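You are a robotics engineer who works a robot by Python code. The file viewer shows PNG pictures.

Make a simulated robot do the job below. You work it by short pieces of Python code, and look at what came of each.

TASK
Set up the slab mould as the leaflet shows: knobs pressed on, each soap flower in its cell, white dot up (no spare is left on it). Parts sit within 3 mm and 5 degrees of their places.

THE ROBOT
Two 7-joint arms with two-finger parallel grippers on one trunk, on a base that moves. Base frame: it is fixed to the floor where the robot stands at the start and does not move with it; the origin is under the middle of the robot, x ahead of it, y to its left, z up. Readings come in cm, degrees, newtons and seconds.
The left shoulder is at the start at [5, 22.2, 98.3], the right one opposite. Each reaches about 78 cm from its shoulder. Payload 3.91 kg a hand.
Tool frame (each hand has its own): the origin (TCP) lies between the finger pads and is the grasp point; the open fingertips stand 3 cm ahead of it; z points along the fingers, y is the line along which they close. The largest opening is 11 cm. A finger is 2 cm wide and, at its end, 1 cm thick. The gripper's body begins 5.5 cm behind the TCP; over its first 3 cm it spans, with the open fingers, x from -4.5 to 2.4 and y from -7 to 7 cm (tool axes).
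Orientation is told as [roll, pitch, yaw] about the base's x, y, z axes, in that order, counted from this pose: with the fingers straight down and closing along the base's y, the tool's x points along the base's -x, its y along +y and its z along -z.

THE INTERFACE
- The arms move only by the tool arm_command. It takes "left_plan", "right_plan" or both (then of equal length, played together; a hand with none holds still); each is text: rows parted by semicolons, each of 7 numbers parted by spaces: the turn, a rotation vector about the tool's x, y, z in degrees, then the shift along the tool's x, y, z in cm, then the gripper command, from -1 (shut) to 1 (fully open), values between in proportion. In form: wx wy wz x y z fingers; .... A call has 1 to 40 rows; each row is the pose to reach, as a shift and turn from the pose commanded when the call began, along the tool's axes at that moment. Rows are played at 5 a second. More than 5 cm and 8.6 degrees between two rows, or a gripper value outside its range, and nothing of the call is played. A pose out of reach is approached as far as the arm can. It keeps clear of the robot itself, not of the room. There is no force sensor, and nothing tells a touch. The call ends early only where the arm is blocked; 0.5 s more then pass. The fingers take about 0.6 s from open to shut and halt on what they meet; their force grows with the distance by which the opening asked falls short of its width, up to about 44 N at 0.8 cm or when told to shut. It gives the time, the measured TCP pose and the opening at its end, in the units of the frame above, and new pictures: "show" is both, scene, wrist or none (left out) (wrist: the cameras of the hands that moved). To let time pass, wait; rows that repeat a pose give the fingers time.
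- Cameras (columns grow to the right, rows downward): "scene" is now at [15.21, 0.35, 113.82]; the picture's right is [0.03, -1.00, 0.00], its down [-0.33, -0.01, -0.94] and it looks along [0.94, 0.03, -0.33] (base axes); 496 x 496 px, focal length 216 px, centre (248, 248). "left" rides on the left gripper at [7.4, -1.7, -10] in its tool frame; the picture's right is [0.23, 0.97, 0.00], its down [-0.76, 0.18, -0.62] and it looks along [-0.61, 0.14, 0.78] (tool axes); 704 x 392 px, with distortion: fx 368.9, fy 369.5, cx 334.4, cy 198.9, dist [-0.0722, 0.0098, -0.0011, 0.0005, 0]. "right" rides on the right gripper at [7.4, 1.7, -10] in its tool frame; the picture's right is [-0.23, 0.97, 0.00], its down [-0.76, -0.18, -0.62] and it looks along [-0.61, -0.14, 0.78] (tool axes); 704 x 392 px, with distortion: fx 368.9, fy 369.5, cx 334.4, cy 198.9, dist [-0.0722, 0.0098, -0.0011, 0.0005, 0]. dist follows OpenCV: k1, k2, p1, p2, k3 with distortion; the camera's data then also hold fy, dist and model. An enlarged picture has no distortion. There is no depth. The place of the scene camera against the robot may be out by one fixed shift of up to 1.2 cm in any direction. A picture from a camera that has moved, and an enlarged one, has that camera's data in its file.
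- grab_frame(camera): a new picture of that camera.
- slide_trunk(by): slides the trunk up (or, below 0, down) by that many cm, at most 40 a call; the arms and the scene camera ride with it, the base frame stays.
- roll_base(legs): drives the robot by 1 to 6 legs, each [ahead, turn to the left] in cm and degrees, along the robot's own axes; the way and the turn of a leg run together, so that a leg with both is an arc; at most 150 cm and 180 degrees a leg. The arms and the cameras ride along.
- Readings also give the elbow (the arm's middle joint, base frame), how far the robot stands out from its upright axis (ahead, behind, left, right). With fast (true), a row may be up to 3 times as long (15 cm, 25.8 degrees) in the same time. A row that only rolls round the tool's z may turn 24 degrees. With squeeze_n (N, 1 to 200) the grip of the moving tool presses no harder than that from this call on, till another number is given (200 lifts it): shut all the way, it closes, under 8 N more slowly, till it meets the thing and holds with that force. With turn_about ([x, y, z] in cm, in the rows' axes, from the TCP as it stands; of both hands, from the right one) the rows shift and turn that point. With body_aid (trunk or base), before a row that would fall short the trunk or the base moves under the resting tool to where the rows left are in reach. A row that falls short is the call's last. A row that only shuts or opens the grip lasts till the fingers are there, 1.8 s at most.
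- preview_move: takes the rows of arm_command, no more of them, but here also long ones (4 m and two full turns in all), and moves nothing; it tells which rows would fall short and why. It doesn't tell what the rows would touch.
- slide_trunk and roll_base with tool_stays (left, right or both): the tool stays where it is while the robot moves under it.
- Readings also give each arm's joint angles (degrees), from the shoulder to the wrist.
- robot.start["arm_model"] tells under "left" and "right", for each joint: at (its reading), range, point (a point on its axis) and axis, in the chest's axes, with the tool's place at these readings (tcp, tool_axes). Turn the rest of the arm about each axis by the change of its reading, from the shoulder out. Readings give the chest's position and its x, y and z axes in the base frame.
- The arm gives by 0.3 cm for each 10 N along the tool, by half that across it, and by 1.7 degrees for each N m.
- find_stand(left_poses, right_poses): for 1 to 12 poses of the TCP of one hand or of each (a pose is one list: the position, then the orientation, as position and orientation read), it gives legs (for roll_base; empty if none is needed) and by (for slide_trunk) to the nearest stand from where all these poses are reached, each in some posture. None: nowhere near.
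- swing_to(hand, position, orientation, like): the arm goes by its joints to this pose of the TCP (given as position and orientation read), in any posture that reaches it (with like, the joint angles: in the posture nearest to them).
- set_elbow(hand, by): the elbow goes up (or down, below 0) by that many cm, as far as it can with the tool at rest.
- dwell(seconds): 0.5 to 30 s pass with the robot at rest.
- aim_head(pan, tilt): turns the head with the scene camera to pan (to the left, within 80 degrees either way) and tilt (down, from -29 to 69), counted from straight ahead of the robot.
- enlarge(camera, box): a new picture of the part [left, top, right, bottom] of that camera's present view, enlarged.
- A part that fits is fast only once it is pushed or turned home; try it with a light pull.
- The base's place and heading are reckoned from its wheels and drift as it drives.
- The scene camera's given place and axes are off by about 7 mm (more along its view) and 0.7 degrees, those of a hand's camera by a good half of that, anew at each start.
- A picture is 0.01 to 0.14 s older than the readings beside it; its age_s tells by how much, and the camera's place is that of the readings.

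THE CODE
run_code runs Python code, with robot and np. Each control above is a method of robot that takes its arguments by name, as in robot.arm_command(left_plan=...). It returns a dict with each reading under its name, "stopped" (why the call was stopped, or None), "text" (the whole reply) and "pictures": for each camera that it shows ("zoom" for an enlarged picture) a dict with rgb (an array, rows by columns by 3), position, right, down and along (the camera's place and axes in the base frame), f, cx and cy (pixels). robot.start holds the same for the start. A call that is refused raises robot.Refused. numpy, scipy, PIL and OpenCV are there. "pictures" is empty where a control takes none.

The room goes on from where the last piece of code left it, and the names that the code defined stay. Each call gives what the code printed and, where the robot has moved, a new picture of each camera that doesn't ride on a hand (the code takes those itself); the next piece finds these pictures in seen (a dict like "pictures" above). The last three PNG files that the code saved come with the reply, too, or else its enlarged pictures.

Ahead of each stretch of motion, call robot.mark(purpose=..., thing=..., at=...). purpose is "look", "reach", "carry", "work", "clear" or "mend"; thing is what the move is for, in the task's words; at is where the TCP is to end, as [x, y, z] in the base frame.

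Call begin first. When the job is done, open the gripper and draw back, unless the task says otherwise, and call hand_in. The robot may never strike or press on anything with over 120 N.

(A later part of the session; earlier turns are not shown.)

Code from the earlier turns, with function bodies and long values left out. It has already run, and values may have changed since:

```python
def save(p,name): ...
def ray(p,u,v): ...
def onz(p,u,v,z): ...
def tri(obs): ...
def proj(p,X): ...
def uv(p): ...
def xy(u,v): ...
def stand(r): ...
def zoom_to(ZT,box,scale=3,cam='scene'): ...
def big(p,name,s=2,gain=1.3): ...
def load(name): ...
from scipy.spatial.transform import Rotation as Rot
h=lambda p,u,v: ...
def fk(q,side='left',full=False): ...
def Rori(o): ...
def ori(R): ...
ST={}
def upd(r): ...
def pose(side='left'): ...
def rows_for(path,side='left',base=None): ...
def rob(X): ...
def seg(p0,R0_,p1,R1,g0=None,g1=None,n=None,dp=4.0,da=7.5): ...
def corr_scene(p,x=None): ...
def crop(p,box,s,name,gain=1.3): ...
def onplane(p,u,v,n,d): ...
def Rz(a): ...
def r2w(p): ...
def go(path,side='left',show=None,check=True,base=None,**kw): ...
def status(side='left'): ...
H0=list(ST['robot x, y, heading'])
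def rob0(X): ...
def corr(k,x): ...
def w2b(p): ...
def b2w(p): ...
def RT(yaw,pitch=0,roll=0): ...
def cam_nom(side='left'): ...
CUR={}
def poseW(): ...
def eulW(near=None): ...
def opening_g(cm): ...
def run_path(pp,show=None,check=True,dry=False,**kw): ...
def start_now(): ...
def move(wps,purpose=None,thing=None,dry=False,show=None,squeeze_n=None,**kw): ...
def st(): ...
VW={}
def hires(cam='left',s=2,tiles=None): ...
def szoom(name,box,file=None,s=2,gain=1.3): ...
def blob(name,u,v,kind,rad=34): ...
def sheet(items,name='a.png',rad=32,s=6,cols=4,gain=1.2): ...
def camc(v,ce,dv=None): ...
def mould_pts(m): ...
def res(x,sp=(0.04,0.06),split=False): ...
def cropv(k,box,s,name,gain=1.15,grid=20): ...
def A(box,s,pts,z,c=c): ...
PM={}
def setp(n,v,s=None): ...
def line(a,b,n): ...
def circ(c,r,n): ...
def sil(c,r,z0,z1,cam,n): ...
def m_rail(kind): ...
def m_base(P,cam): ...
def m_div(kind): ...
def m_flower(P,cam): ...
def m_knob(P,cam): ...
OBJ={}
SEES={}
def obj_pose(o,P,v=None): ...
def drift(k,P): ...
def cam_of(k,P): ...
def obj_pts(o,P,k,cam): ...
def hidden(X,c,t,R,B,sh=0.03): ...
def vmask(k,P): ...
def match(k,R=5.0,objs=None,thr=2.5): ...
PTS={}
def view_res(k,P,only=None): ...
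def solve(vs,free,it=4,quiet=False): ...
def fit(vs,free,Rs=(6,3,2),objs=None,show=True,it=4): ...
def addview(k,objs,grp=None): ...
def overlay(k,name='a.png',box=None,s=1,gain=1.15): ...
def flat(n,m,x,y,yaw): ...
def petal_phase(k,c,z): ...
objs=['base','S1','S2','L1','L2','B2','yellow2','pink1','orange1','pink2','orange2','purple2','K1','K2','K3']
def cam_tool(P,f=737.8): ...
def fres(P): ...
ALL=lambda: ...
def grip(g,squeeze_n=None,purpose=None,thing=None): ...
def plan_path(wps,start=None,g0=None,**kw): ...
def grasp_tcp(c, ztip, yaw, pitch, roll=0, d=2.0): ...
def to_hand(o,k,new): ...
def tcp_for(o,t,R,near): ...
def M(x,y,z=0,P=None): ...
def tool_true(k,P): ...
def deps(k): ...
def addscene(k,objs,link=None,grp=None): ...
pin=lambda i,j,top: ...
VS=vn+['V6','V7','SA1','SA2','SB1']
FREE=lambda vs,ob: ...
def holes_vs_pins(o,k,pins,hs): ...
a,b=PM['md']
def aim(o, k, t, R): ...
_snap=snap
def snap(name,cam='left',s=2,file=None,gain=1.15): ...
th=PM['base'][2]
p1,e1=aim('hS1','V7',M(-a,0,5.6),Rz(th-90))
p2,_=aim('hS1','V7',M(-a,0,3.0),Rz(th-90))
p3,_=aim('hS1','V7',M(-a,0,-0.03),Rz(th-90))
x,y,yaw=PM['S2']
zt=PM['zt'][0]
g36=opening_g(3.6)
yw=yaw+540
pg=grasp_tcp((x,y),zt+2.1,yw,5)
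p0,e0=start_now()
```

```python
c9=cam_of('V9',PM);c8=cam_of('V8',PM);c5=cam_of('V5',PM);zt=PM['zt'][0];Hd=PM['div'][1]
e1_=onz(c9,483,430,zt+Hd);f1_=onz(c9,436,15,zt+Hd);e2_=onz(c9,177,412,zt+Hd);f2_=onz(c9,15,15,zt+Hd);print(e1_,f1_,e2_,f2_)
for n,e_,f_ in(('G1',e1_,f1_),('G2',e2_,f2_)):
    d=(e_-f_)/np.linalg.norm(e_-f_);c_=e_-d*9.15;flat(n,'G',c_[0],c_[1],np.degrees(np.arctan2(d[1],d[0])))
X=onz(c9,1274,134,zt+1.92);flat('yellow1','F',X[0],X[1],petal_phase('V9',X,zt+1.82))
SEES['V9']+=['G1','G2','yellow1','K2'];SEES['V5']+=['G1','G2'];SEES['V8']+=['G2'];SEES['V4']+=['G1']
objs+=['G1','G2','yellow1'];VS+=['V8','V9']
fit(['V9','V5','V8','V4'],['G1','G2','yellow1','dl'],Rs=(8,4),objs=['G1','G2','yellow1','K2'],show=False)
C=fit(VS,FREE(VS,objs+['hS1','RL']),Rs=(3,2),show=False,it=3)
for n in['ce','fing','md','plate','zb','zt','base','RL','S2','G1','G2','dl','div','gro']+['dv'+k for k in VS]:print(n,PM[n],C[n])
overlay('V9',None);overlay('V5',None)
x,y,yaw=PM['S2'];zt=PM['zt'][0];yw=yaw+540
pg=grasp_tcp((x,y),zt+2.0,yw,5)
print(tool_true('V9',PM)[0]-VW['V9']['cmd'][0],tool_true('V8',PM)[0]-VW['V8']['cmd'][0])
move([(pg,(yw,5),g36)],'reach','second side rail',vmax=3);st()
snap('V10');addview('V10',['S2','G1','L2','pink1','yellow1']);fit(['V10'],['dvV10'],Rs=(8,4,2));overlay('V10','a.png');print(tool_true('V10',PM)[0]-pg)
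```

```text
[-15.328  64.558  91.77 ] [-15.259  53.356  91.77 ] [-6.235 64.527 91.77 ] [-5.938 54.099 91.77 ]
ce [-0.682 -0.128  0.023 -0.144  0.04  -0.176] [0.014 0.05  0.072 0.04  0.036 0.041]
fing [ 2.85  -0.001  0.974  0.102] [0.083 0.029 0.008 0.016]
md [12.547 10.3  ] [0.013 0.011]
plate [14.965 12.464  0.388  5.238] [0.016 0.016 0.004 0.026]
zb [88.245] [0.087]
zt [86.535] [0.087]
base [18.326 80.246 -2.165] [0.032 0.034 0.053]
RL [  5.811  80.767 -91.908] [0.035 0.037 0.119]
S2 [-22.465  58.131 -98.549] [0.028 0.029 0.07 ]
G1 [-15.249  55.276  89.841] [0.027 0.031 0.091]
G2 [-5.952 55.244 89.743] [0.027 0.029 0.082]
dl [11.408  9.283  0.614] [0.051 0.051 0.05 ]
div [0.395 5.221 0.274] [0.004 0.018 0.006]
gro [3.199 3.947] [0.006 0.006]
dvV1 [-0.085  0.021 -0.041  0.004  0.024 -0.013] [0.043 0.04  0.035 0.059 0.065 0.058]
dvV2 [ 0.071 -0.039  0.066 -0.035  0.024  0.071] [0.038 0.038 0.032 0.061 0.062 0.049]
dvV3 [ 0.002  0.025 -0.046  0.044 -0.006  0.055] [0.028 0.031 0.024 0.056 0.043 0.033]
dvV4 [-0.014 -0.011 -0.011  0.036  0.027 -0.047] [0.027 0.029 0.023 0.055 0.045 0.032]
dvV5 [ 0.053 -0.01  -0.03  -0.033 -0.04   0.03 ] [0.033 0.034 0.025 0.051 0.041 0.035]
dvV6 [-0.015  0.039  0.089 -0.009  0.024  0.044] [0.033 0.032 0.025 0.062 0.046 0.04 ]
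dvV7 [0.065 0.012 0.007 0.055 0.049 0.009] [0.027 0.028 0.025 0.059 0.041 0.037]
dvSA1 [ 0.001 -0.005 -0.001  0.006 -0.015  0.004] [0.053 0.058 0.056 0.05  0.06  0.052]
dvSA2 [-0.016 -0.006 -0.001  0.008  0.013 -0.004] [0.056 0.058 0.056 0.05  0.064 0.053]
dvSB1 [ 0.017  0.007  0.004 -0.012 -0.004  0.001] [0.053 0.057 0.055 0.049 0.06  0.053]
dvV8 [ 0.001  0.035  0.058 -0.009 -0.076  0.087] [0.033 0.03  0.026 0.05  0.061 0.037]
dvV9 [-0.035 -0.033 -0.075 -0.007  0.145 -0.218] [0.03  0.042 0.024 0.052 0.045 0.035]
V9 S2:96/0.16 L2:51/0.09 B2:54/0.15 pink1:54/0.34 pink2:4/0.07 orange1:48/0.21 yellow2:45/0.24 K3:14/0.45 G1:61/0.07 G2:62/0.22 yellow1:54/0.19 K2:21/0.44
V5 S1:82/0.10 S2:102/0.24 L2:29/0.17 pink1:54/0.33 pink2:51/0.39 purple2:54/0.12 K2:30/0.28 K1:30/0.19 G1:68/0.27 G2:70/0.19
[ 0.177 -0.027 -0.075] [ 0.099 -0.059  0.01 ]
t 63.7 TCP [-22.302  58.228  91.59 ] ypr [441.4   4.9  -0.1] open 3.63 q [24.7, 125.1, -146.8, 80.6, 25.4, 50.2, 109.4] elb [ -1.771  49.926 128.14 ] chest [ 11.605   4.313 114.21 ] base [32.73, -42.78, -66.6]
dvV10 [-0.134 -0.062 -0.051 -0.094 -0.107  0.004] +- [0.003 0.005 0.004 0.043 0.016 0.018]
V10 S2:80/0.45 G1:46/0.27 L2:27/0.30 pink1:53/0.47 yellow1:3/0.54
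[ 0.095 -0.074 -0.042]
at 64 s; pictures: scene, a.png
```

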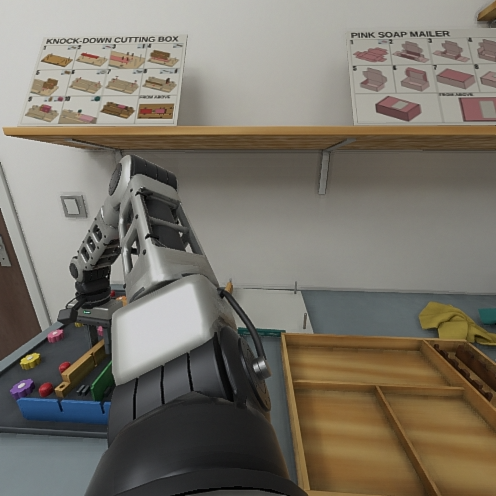

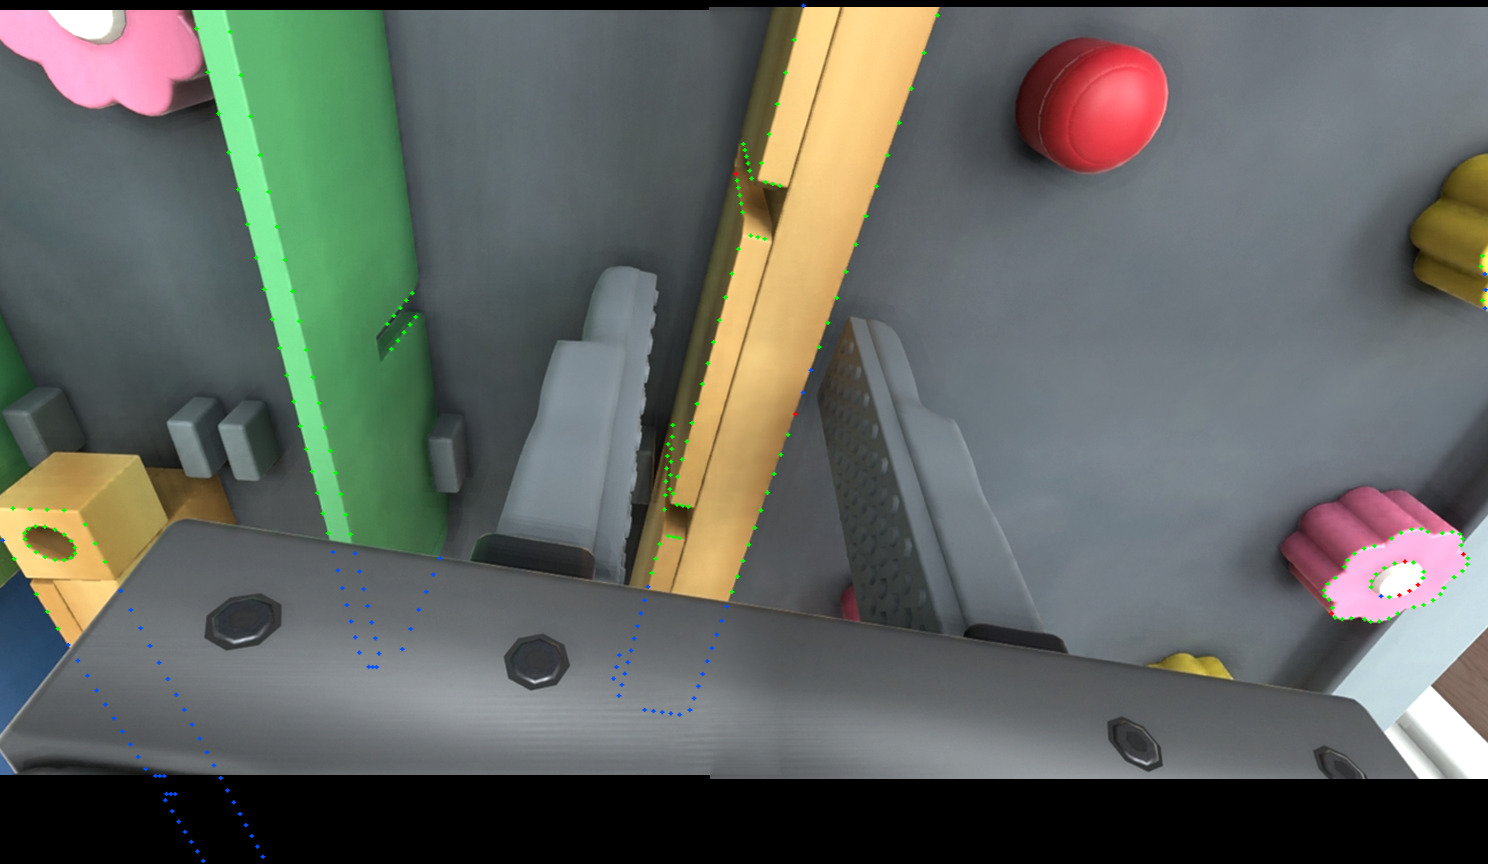

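```python
VS+=['V10']
to_hand('S2','V10','hS2')
a,b=PM['md'];th=PM['base'][2];hp=PM['plate'][3]
pt,et=tcp_for('hS2',M(a,0,6.3),Rz(th+90),270);print(pt,et)
p0,e0=start_now()
W_=[(p0+[0,0,9.3],e0,-1),(pt+[0,0,1.0],et,-1),(pt,et,-1)]
print(move(W_,dry=True))
grip(-1,squeeze_n=25,purpose='reach',thing='second side rail')
move(W_,'carry','right side rail',blend=2.5);st()
snap('V11');addview('V11',['hS2','base','RL'])
fit(['V11'],['dvV11','hS2'],Rs=(10,5,2));overlay('V11','a.png')
szoom('SC1',[255,255,338,338]);addscene('SC1',['hS2','base'],'V11');overlay('SC1','b.png',s=2);
```

```text
hS2 [  0.316   0.     -4.938  -0.195   4.997 179.862]
[30.876 79.656 99.492] [267.956   4.998  -0.184]
(25, 'every row is in reach')
t 70.5 TCP [30.855 79.632 99.44 ] ypr [268.2   5.3   0.2] open 1.72 q [-36.8, 126.8, -26.0, 52.1, -22.2, 64.6, 28.4] elb [ 18.124  53.61  126.93 ] chest [ 11.63    4.339 114.22 ] base [32.73, -42.78, -66.6]
dvV11 [-0.002 -0.055  0.048 -0.027  0.043  0.049] +- [0.06  0.044 0.049 0.067 0.065 0.064]
hS2 [  0.323   0.035  -5.057  -0.229   5.422 180.144] +- [0.039 0.018 0.05  0.275 0.451 0.143]
V11 hS2:41/0.28 base:5/0.44
SC1
at 70 s; pictures: scene, a.png, b.png
```

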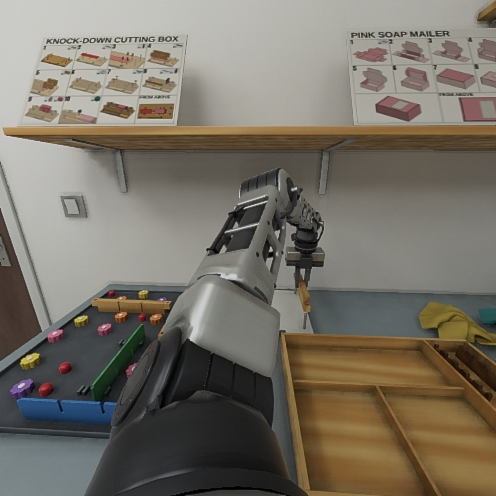

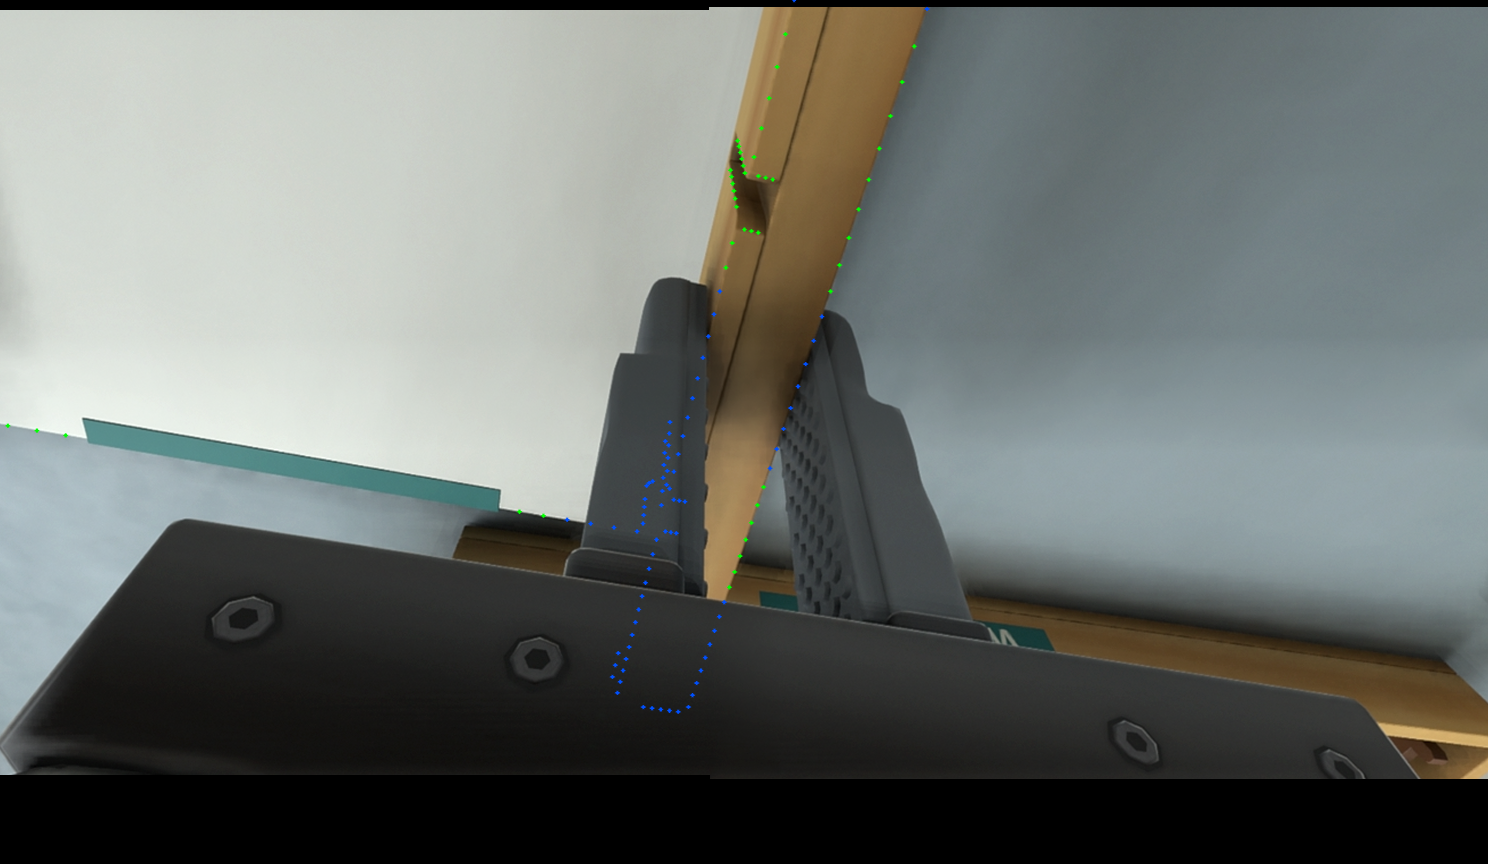

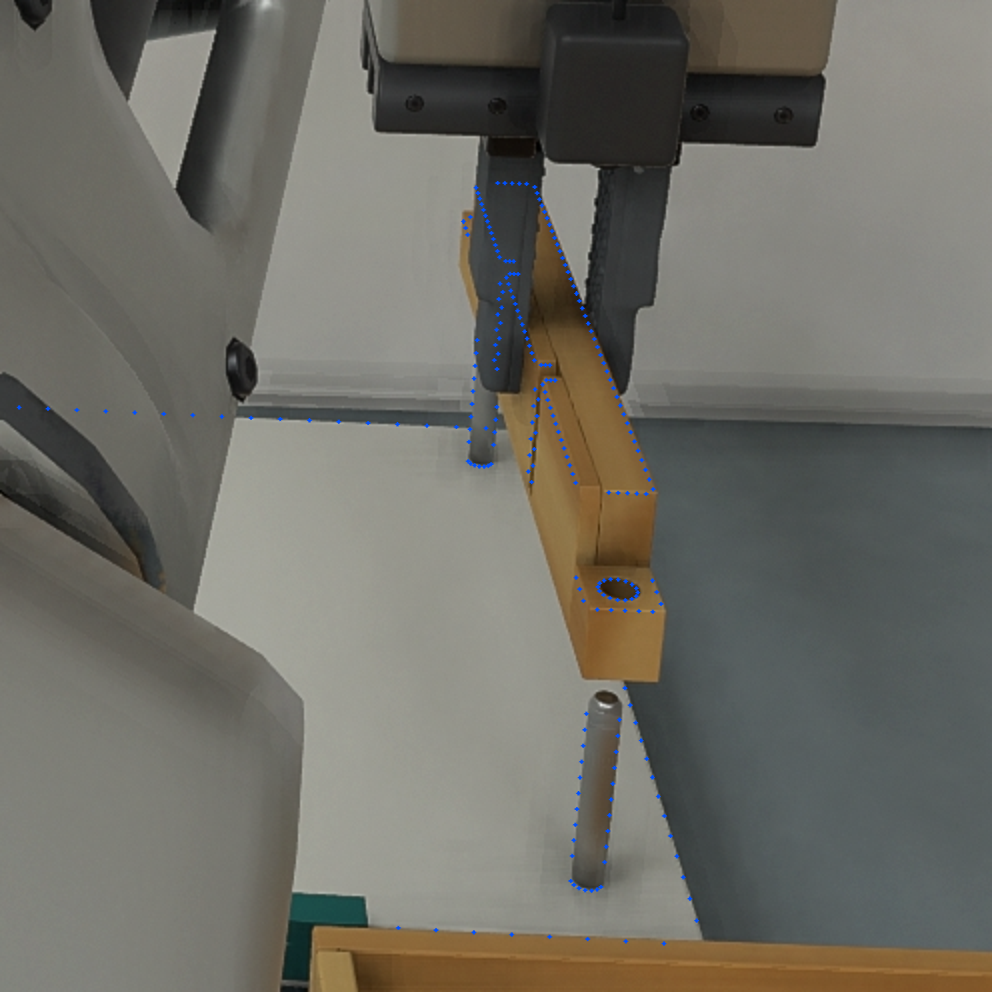

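```python
VW['SC1']['mask']=[np.array([(0,0),(330,0),(200,610),(310,700),(300,992),(0,992)])/2,np.array([(305,922),(992,945),(992,992),(305,992)])/2]
PTS['SC1']=[('base',pin(1,-1,1),606/2,698/2,1.0)]
C=fit(['V11','SC1'],['dvV11','dvSC1','hS2'],Rs=(4,2))
holes_vs_pins('hS2','V11',[M(a,-b,hp),M(a,b,hp)],b);overlay('SC1',None);overlay('V11',None);print(tool_true('V11',PM)[0]-VW['V11']['cmd'][0])
```

```text
dvV11 [ 0.029 -0.041  0.066 -0.022  0.047  0.053] +- [0.022 0.036 0.037 0.066 0.064 0.06 ]
dvSC1 [-0.022 -0.007 -0.004 -0.007  0.005  0.009] +- [0.047 0.053 0.053 0.037 0.057 0.044]
hS2 [  0.297   0.025  -5.055  -0.078   5.194 180.214] +- [0.03  0.016 0.037 0.227 0.262 0.1  ]
hole-pin [0.111 0.093 0.918] pin [30.475 69.479 93.483]
hole-pin [-0.091  0.1    0.931] pin [31.253 90.064 93.483]
pose [30.874 79.869 94.408] [-0.237 -0.035 88.397]
SC1 hS2:78/0.24 base:61/0.30
V11 hS2:41/0.32 base:5/0.42
[-0.045  0.049 -0.023]
at 70 s; pictures: none, as the robot has not moved
```

```python
VS+=['V11','SC1']
p1,e1=aim('hS2','V11',M(a,0,5.6),Rz(th+90));p2,_=aim('hS2','V11',M(a,0,3.0),Rz(th+90));print(p1,e1)
move([(p1,e1,-1),(p2,e1,-1)],'carry','right side rail',vmax=0.8,blend=0.1);st()
szoom('SC2',[255,255,338,338],'b.png');
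```

```text
[30.886 79.562 98.93 ] [267.374   4.96   -0.421]
t 72.0 TCP [31.056 79.512 96.32 ] ypr [267.6   5.3  -0.4] open 1.72 q [-40.9, 125.4, -23.8, 53.0, -22.4, 61.1, 28.5] elb [ 18.276  53.866 125.39 ] chest [ 11.62    4.341 114.22 ] base [32.73, -42.78, -66.6]
at 72 s; pictures: scene, b.png
```

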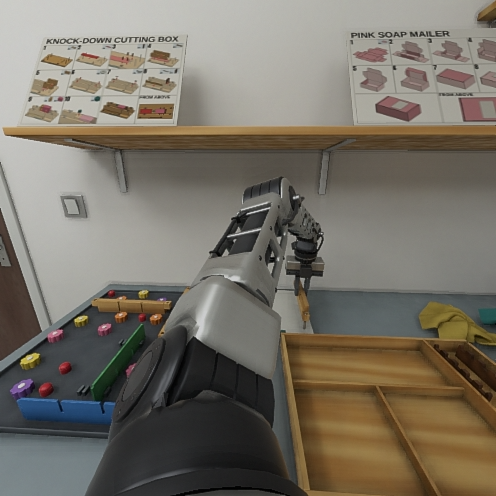

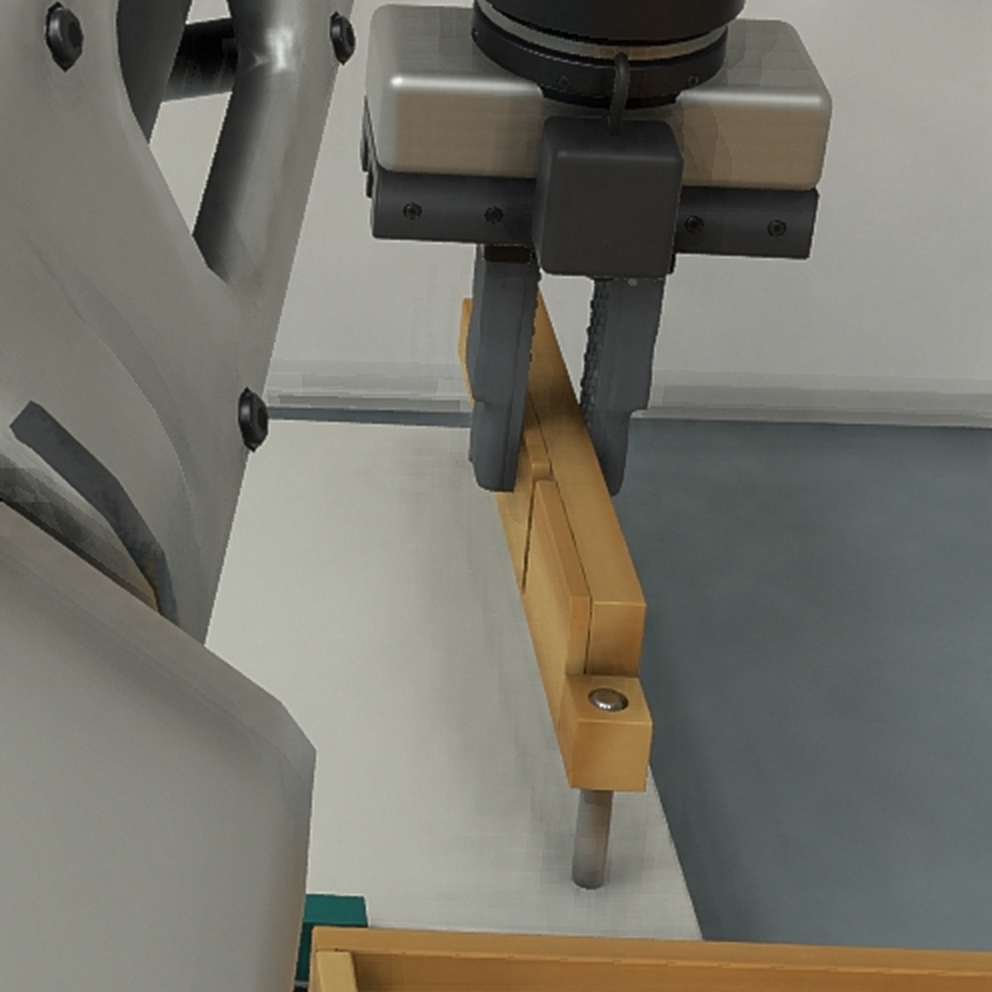

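```python
p3,_=aim('hS2','V11',M(a,0,-0.03),Rz(th+90))
move([(p3,e1,-1)],'carry','right side rail',vmax=1.5);st()
grip(g36,purpose='clear',thing='right side rail')
OBJ['RR']=('S','flat','zb');setp('RR',np.r_[M(a,0)[:2],th+90])
szoom('SC3',[255,255,338,338],'b.png')
def wrist_d(p,e):
    ch=b2w(ST['chest position']);sh=ch+Rz(ST['robot x, y, heading'][2]-H0[2])@np.array([5,22.22,0]);return np.linalg.norm(np.array(p)-19*RT(*e)[:,2]-sh)
def prev(poses):
    return robot.preview_move(left_plan=rows_for([(p,RT(*e),0) for p,e in poses],'left',CUR.get('cmd') or poseW()))['text']
p0,e0=start_now()
for rho in (12,12.5,13,13.5,14):
    e=(th+180,0,-rho);up=-RT(*e)[:,2];poses=[(M(0,b,hp+dz)+up*3.7,e) for dz in(1,-0.6)]
    print(rho,[round(wrist_d(*q),2) for q in poses],prev([(p0+[0,0,8],e0),(M(0,b-6,hp+6),e)]+poses))
```

```text
t 73.2 TCP [30.983 79.506 93.42 ] ypr [267.6   5.3  -0.4] open 1.72 q [-45.8, 123.6, -20.8, 52.6, -22.1, 58.1, 28.4] elb [ 18.919  54.139 123.63 ] chest [ 11.62    4.341 114.22 ] base [32.73, -42.78, -66.6]
12 [np.float64(59.17), np.float64(59.13)] left hand would fall short: row 3, 4 (row 3: the arm is stretched; short by 0.5 cm and 0.0 degrees; no clear posture reaches the last pose from here; it does with the tool turned by [2.0, -15.0, 0.0] degrees about the base axes; with body_aid the robot looks for a place from which the rows are in reach)
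12.5 [np.float64(58.98), np.float64(58.94)] every row is in reach
13 [np.float64(58.79), np.float64(58.74)] every row is in reach
13.5 [np.float64(58.59), np.float64(58.55)] every row is in reach
14 [np.float64(58.4), np.float64(58.36)] every row is in reach
at 74 s; pictures: scene, b.png
```

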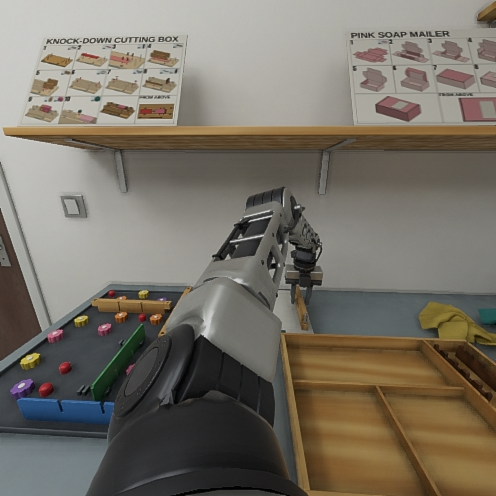

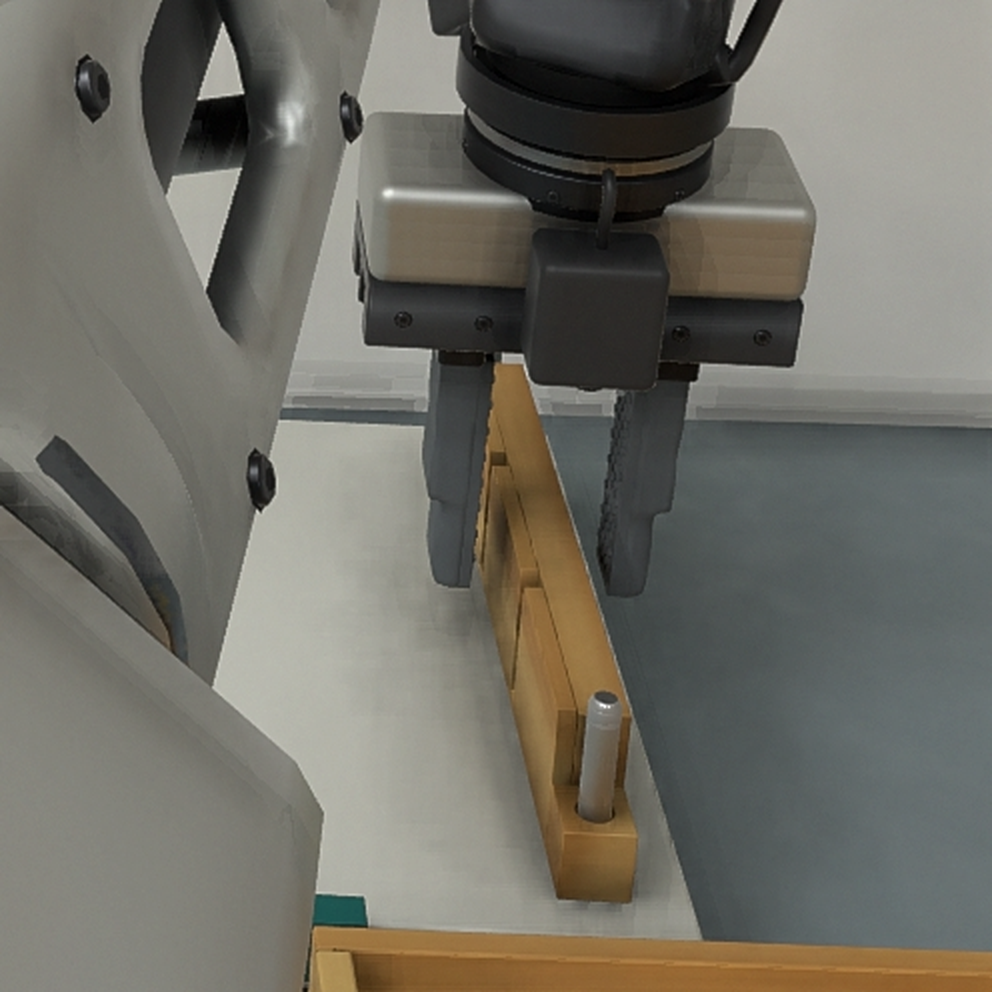

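```python
x,y,yaw=PM['L2'];zt=PM['zt'][0];Hr=PM['rail'][1];yw=yaw+360;g32=opening_g(3.2)
pg=grasp_tcp((x,y),zt+Hr-1.35,yw,3);print(pg,yw)
robot.mark(purpose='reach',thing='back long rail',at=[round(float(v),2) for v in w2b(pg)])
move([(p0+[0,0,6],e0,g32),([19,85,104],(268,24),g32)]);st();snap('V12')
move([(pg+[0,0,8],(yw,3),g32)]);st();snap('V13')
addview('V12',['base','RL','RR']);addview('V13',['L2','L1','B2','G1','G2','orange2','K3','base','RL'])
fit(['V12','V13'],['dvV12','dvV13','RR'],Rs=(10,5,2));overlay('V12','a.png');overlay('V13','b.png');
```

```text
[-9.048 75.124 92.198] 271.45333332411315
t 75.5 TCP [ 19.1    85.063 103.94 ] ypr [268.1  23.8   0.3] open 3.22 q [-10.0, 129.5, -54.3, 66.7, -29.0, 43.1, 22.5] elb [ 10.708  51.535 131.55 ] chest [ 11.608   4.384 114.23 ] base [32.73, -42.78, -66.6]
t 77.9 TCP [ -9.128  74.969 100.15 ] ypr [271.6   3.2   0.1] open 3.22 q [32.3, 132.2, -102.8, 65.4, -24.2, 61.7, -9.2] elb [ -2.987  47.471 129.72 ] chest [ 11.608   4.384 114.23 ] base [32.73, -42.78, -66.6]
dvV12 [ 0.037  0.026  0.018  0.008 -0.01  -0.085] +- [0.02  0.016 0.022 0.06  0.06  0.026]
dvV13 [-0.032 -0.002 -0.012  0.073 -0.004 -0.012] +- [0.008 0.009 0.007 0.044 0.035 0.02 ]
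RR [30.884 79.79  87.978] +- [0.034 0.015 0.199]
V12 base:58/0.21 RL:118/0.45 RR:68/0.19
V13 L2:64/0.16 L1:45/0.49 B2:59/0.39 G1:17/0.37 G2:26/0.13 orange2:52/0.52 K3:30/0.77 base:42/0.96 RL:83/0.17
at 78 s; pictures: scene, a.png, b.png
```

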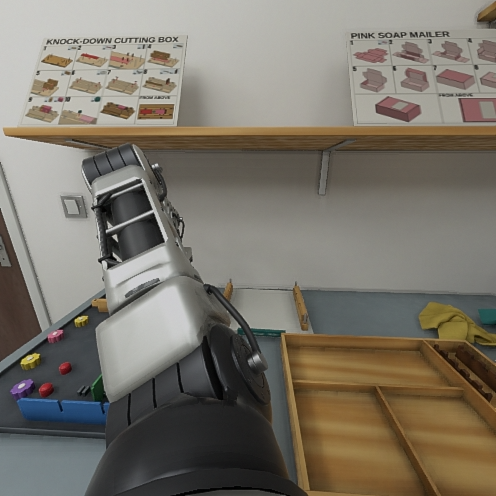

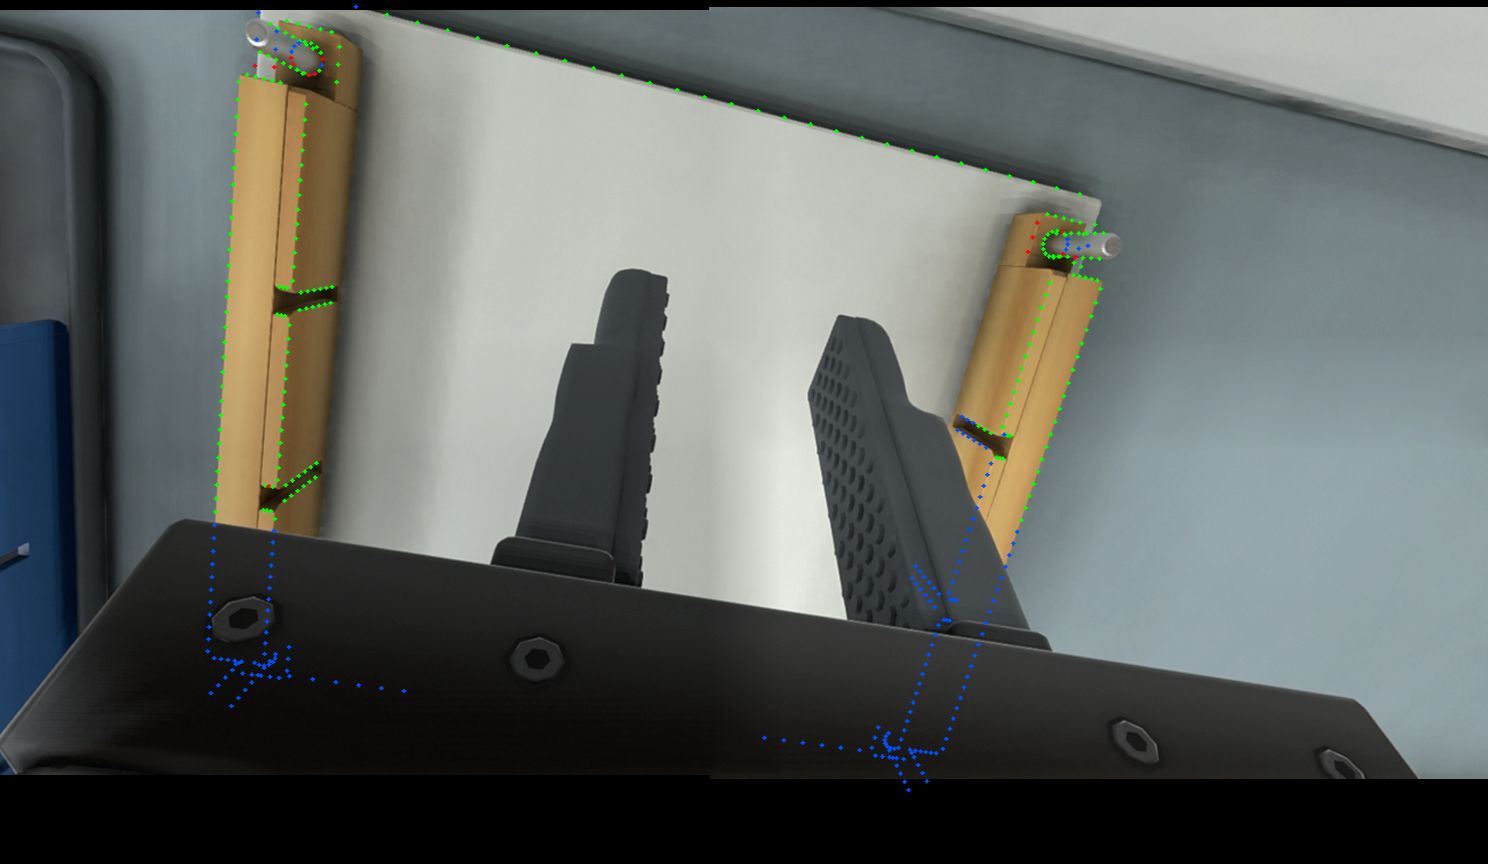

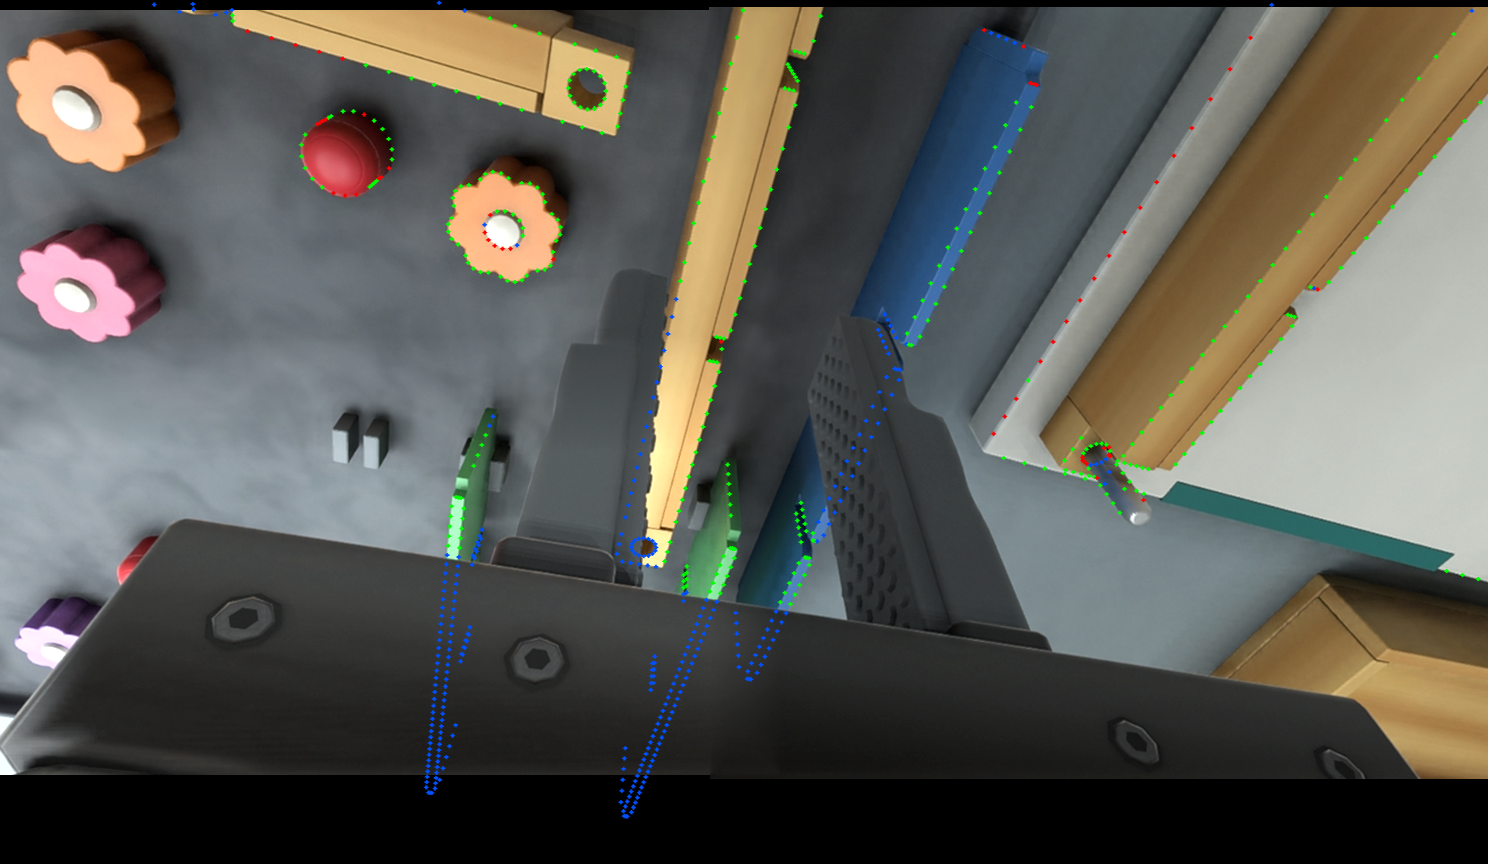

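```python
sheet([('V12',256,33),('V12',1111,245),('V13',1140,514),('V8',657,562)],'b.png')
PTS['V12']=[('base',pin(-1,1,1),255.5,32.5,1.0),('base',pin(1,1,1),1111.5,245,1.0)]
VS+=['V12','V13'];objs+=['hS1','hS2','RL','RR']
C=fit(VS,FREE(VS,objs),Rs=(2.5,),show=False,it=3)
for n in['ce','md','plate','zb','zt','base','RL','RR','L2','L1','B2']:print(n,PM[n],C[n])
x,y,yaw=PM['L2'];zt=PM['zt'][0];Hr=PM['rail'][1];yw=yaw+360
pg=grasp_tcp((x,y),zt+Hr-1.4,yw,3)
print(tool_true('V13',PM)[0]-VW['V13']['cmd'][0])
move([(pg,(yw,3),g32)],'reach','back long rail',vmax=3);st()
snap('V14');addview('V14',['L2','L1','B2','orange2','K3','RL']);fit(['V14'],['dvV14'],Rs=(8,4,2));overlay('V14','a.png');print(tool_true('V14',PM)[0]-pg)
```

```text
ce [-0.673 -0.106  0.015 -0.102  0.02  -0.194] [0.012 0.041 0.059 0.033 0.031 0.036]
md [12.536 10.292] [0.011 0.009]
plate [14.955 12.459  0.39   5.235] [0.014 0.013 0.003 0.022]
zb [88.258] [0.07]
zt [86.568] [0.07]
base [18.318 80.258 -2.147] [0.025 0.029 0.046]
RL [  5.807  80.762 -91.885] [0.024 0.027 0.074]
RR [30.878 79.802 87.986] [0.046 0.037 0.205]
L2 [ -9.04   75.233 -88.536] [0.019 0.022 0.048]
L1 [-25.826  77.688 179.154] [0.026 0.027 0.068]
B2 [ -3.226  69.107 -90.034] [0.019 0.022 0.053]
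[ 0.02  -0.112 -0.124]
t 79.0 TCP [-9.058 75.016 92.2  ] ypr [271.6   3.2   0.1] open 3.22 q [38.3, 124.9, -111.1, 65.9, -24.0, 52.2, -9.3] elb [ -3.921  50.187 126.19 ] chest [ 11.6     4.396 114.23 ] base [32.73, -42.78, -66.6]
dvV14 [ 0.009 -0.112 -0.04  -0.007 -0.009  0.016] +- [0.003 0.004 0.004 0.045 0.024 0.021]
V14 L2:50/0.29 L1:47/0.69 B2:31/0.54 orange2:48/0.41 K3:30/0.60 RL:47/0.76
[ 0.094 -0.109 -0.049]
at 79 s; pictures: scene, b.png, a.png
```

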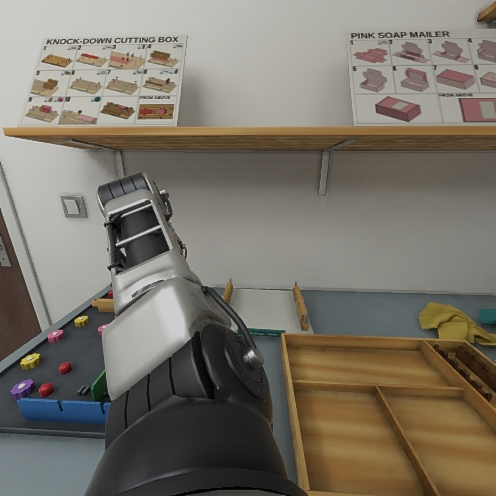

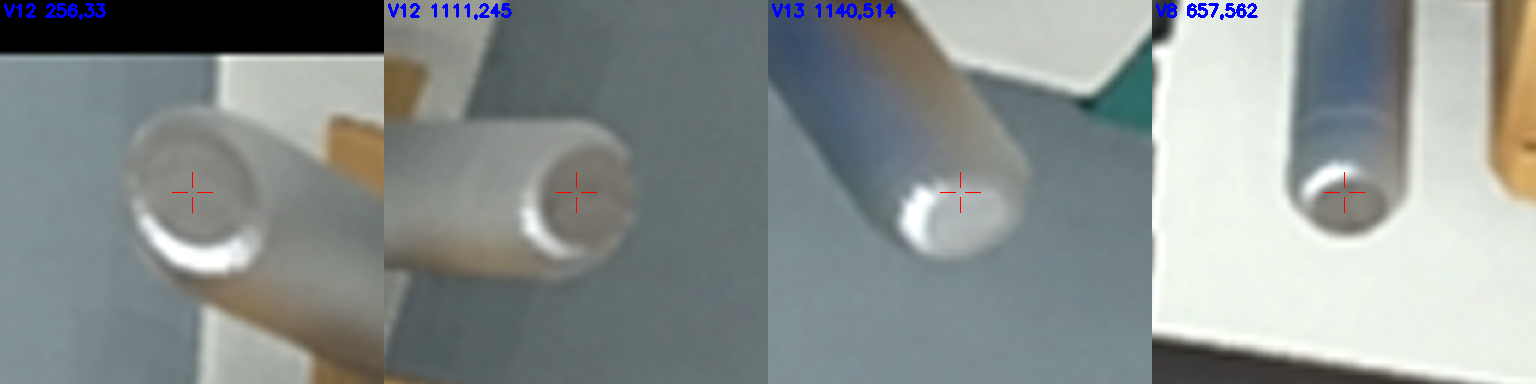

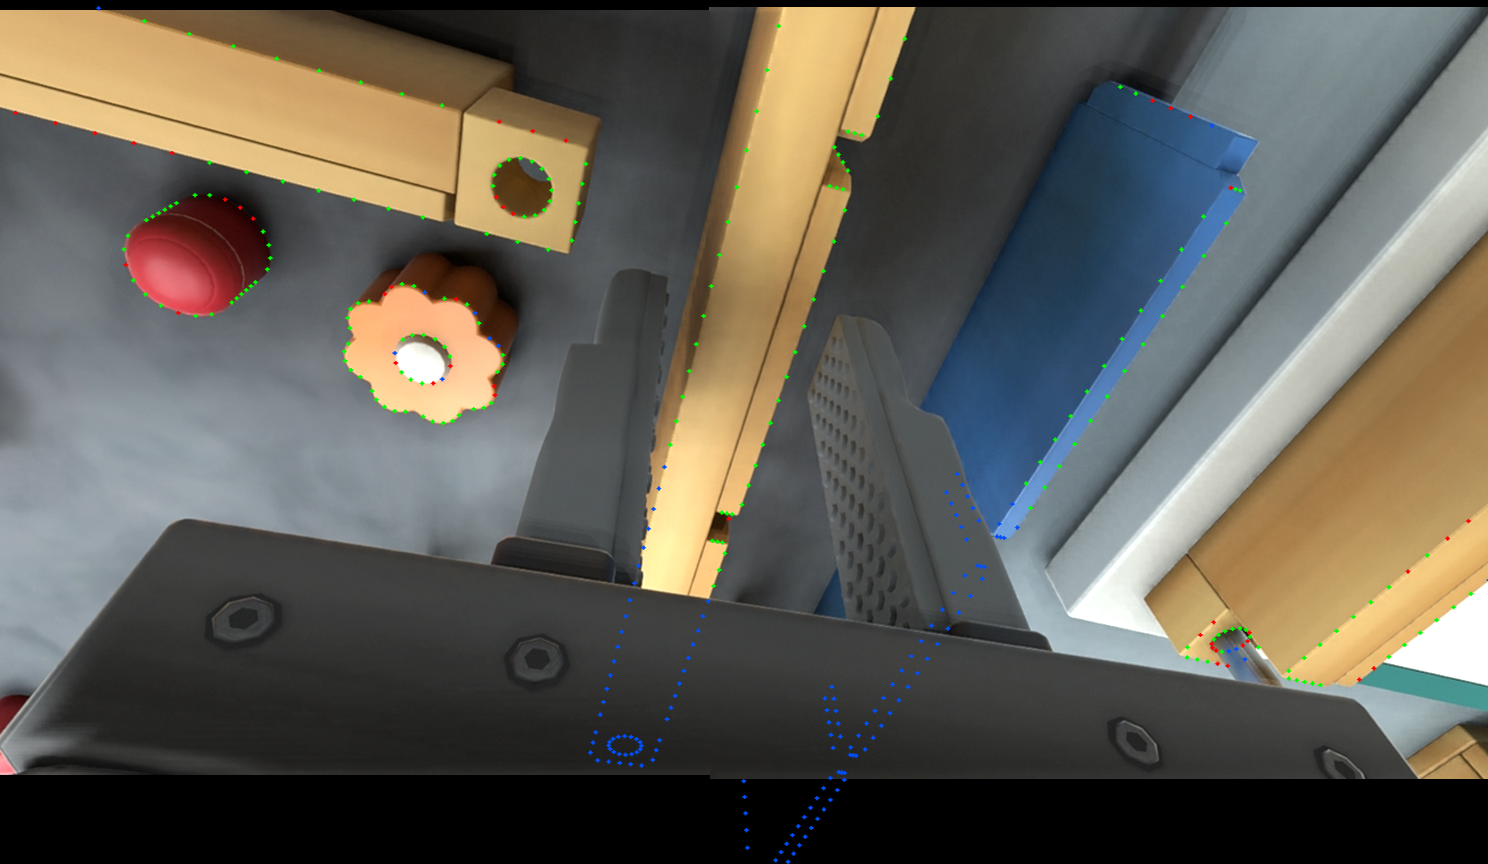

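```python
VS+=['V14']
to_hand('L2','V14','hL2');PM['hL2'][2]-=0.1
a,b=PM['md'];th=PM['base'][2];hp=PM['plate'][3]
RHO=13.6
def back_pose(dz,dy=0.03,rho=None):
    R=Rz(th+180)@Rot.from_euler('x',-(RHO if rho is None else rho),degrees=True).as_matrix()
    return M(0,b+dy,hp+dz)-R@[0,0,PM['rail'][1]/2],R
pt,et=tcp_for('hL2',*back_pose(0.9),180);pa,ea=tcp_for('hL2',*back_pose(3.6,-0.8),180);print(pt,et,wrist_d(pt,et),wrist_d(pa,ea),wrist_d(*tcp_for('hL2',*back_pose(-0.6),180)))
p0,e0=start_now()
W_=[(p0+[0,0,9],e0,-1),([12,79,101.5],(195,3,-4),-1),(pa,ea,-1),(pt,et,-1)]
print(move(W_,dry=True,vmax=3.5,amax=7,blend=2))
```

```text
hL2 [ 0.087  0.    -5.566 -0.269 -3.121 -0.198]
[18.453 89.748 97.952] [177.326   3.082 -13.34 ] 58.55199508306114 57.889011777583555 58.51527549969403
(19, 'every row is in reach')
at 79 s; pictures: scene
```

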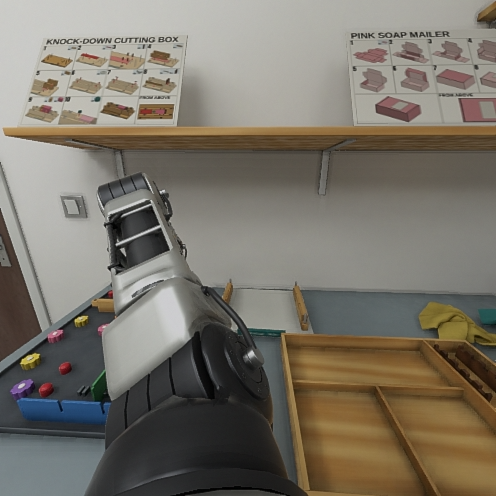

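```python
grip(-1,squeeze_n=30,purpose='reach',thing='back long rail')
move(W_,'carry','back long rail',vmax=3.5,amax=7,blend=2);st()
snap('V15');addview('V15',['hL2','base','RL','RR'])
fit(['V15'],['dvV15','hL2'],Rs=(10,5,2));overlay('V15','a.png')
szoom('SD1',[240,240,323,323]);addscene('SD1',['hL2','base','RR','RL'],'V15');overlay('SD1','b.png',s=2);
```

```text
t 84.6 TCP [18.519 89.717 97.89 ] ypr [177.5   3.  -13.7] open 1.72 q [-51.9, 104.4, 7.3, 19.1, -43.3, 71.1, -80.0] elb [ 12.636  56.785 117.44 ] chest [ 11.6     4.396 114.23 ] base [32.73, -42.78, -66.6]
dvV15 [-0.003 -0.067 -0.005 -0.018  0.002 -0.002] +- [0.06  0.017 0.029 0.064 0.069 0.067]
hL2 [ 0.144 -0.036 -5.612 -0.378 -3.389 -0.199] +- [0.027 0.027 0.03  0.349 0.267 0.097]
V15 hL2:32/0.13 base:9/0.04
SD1
at 85 s; pictures: scene, a.png, b.png
```

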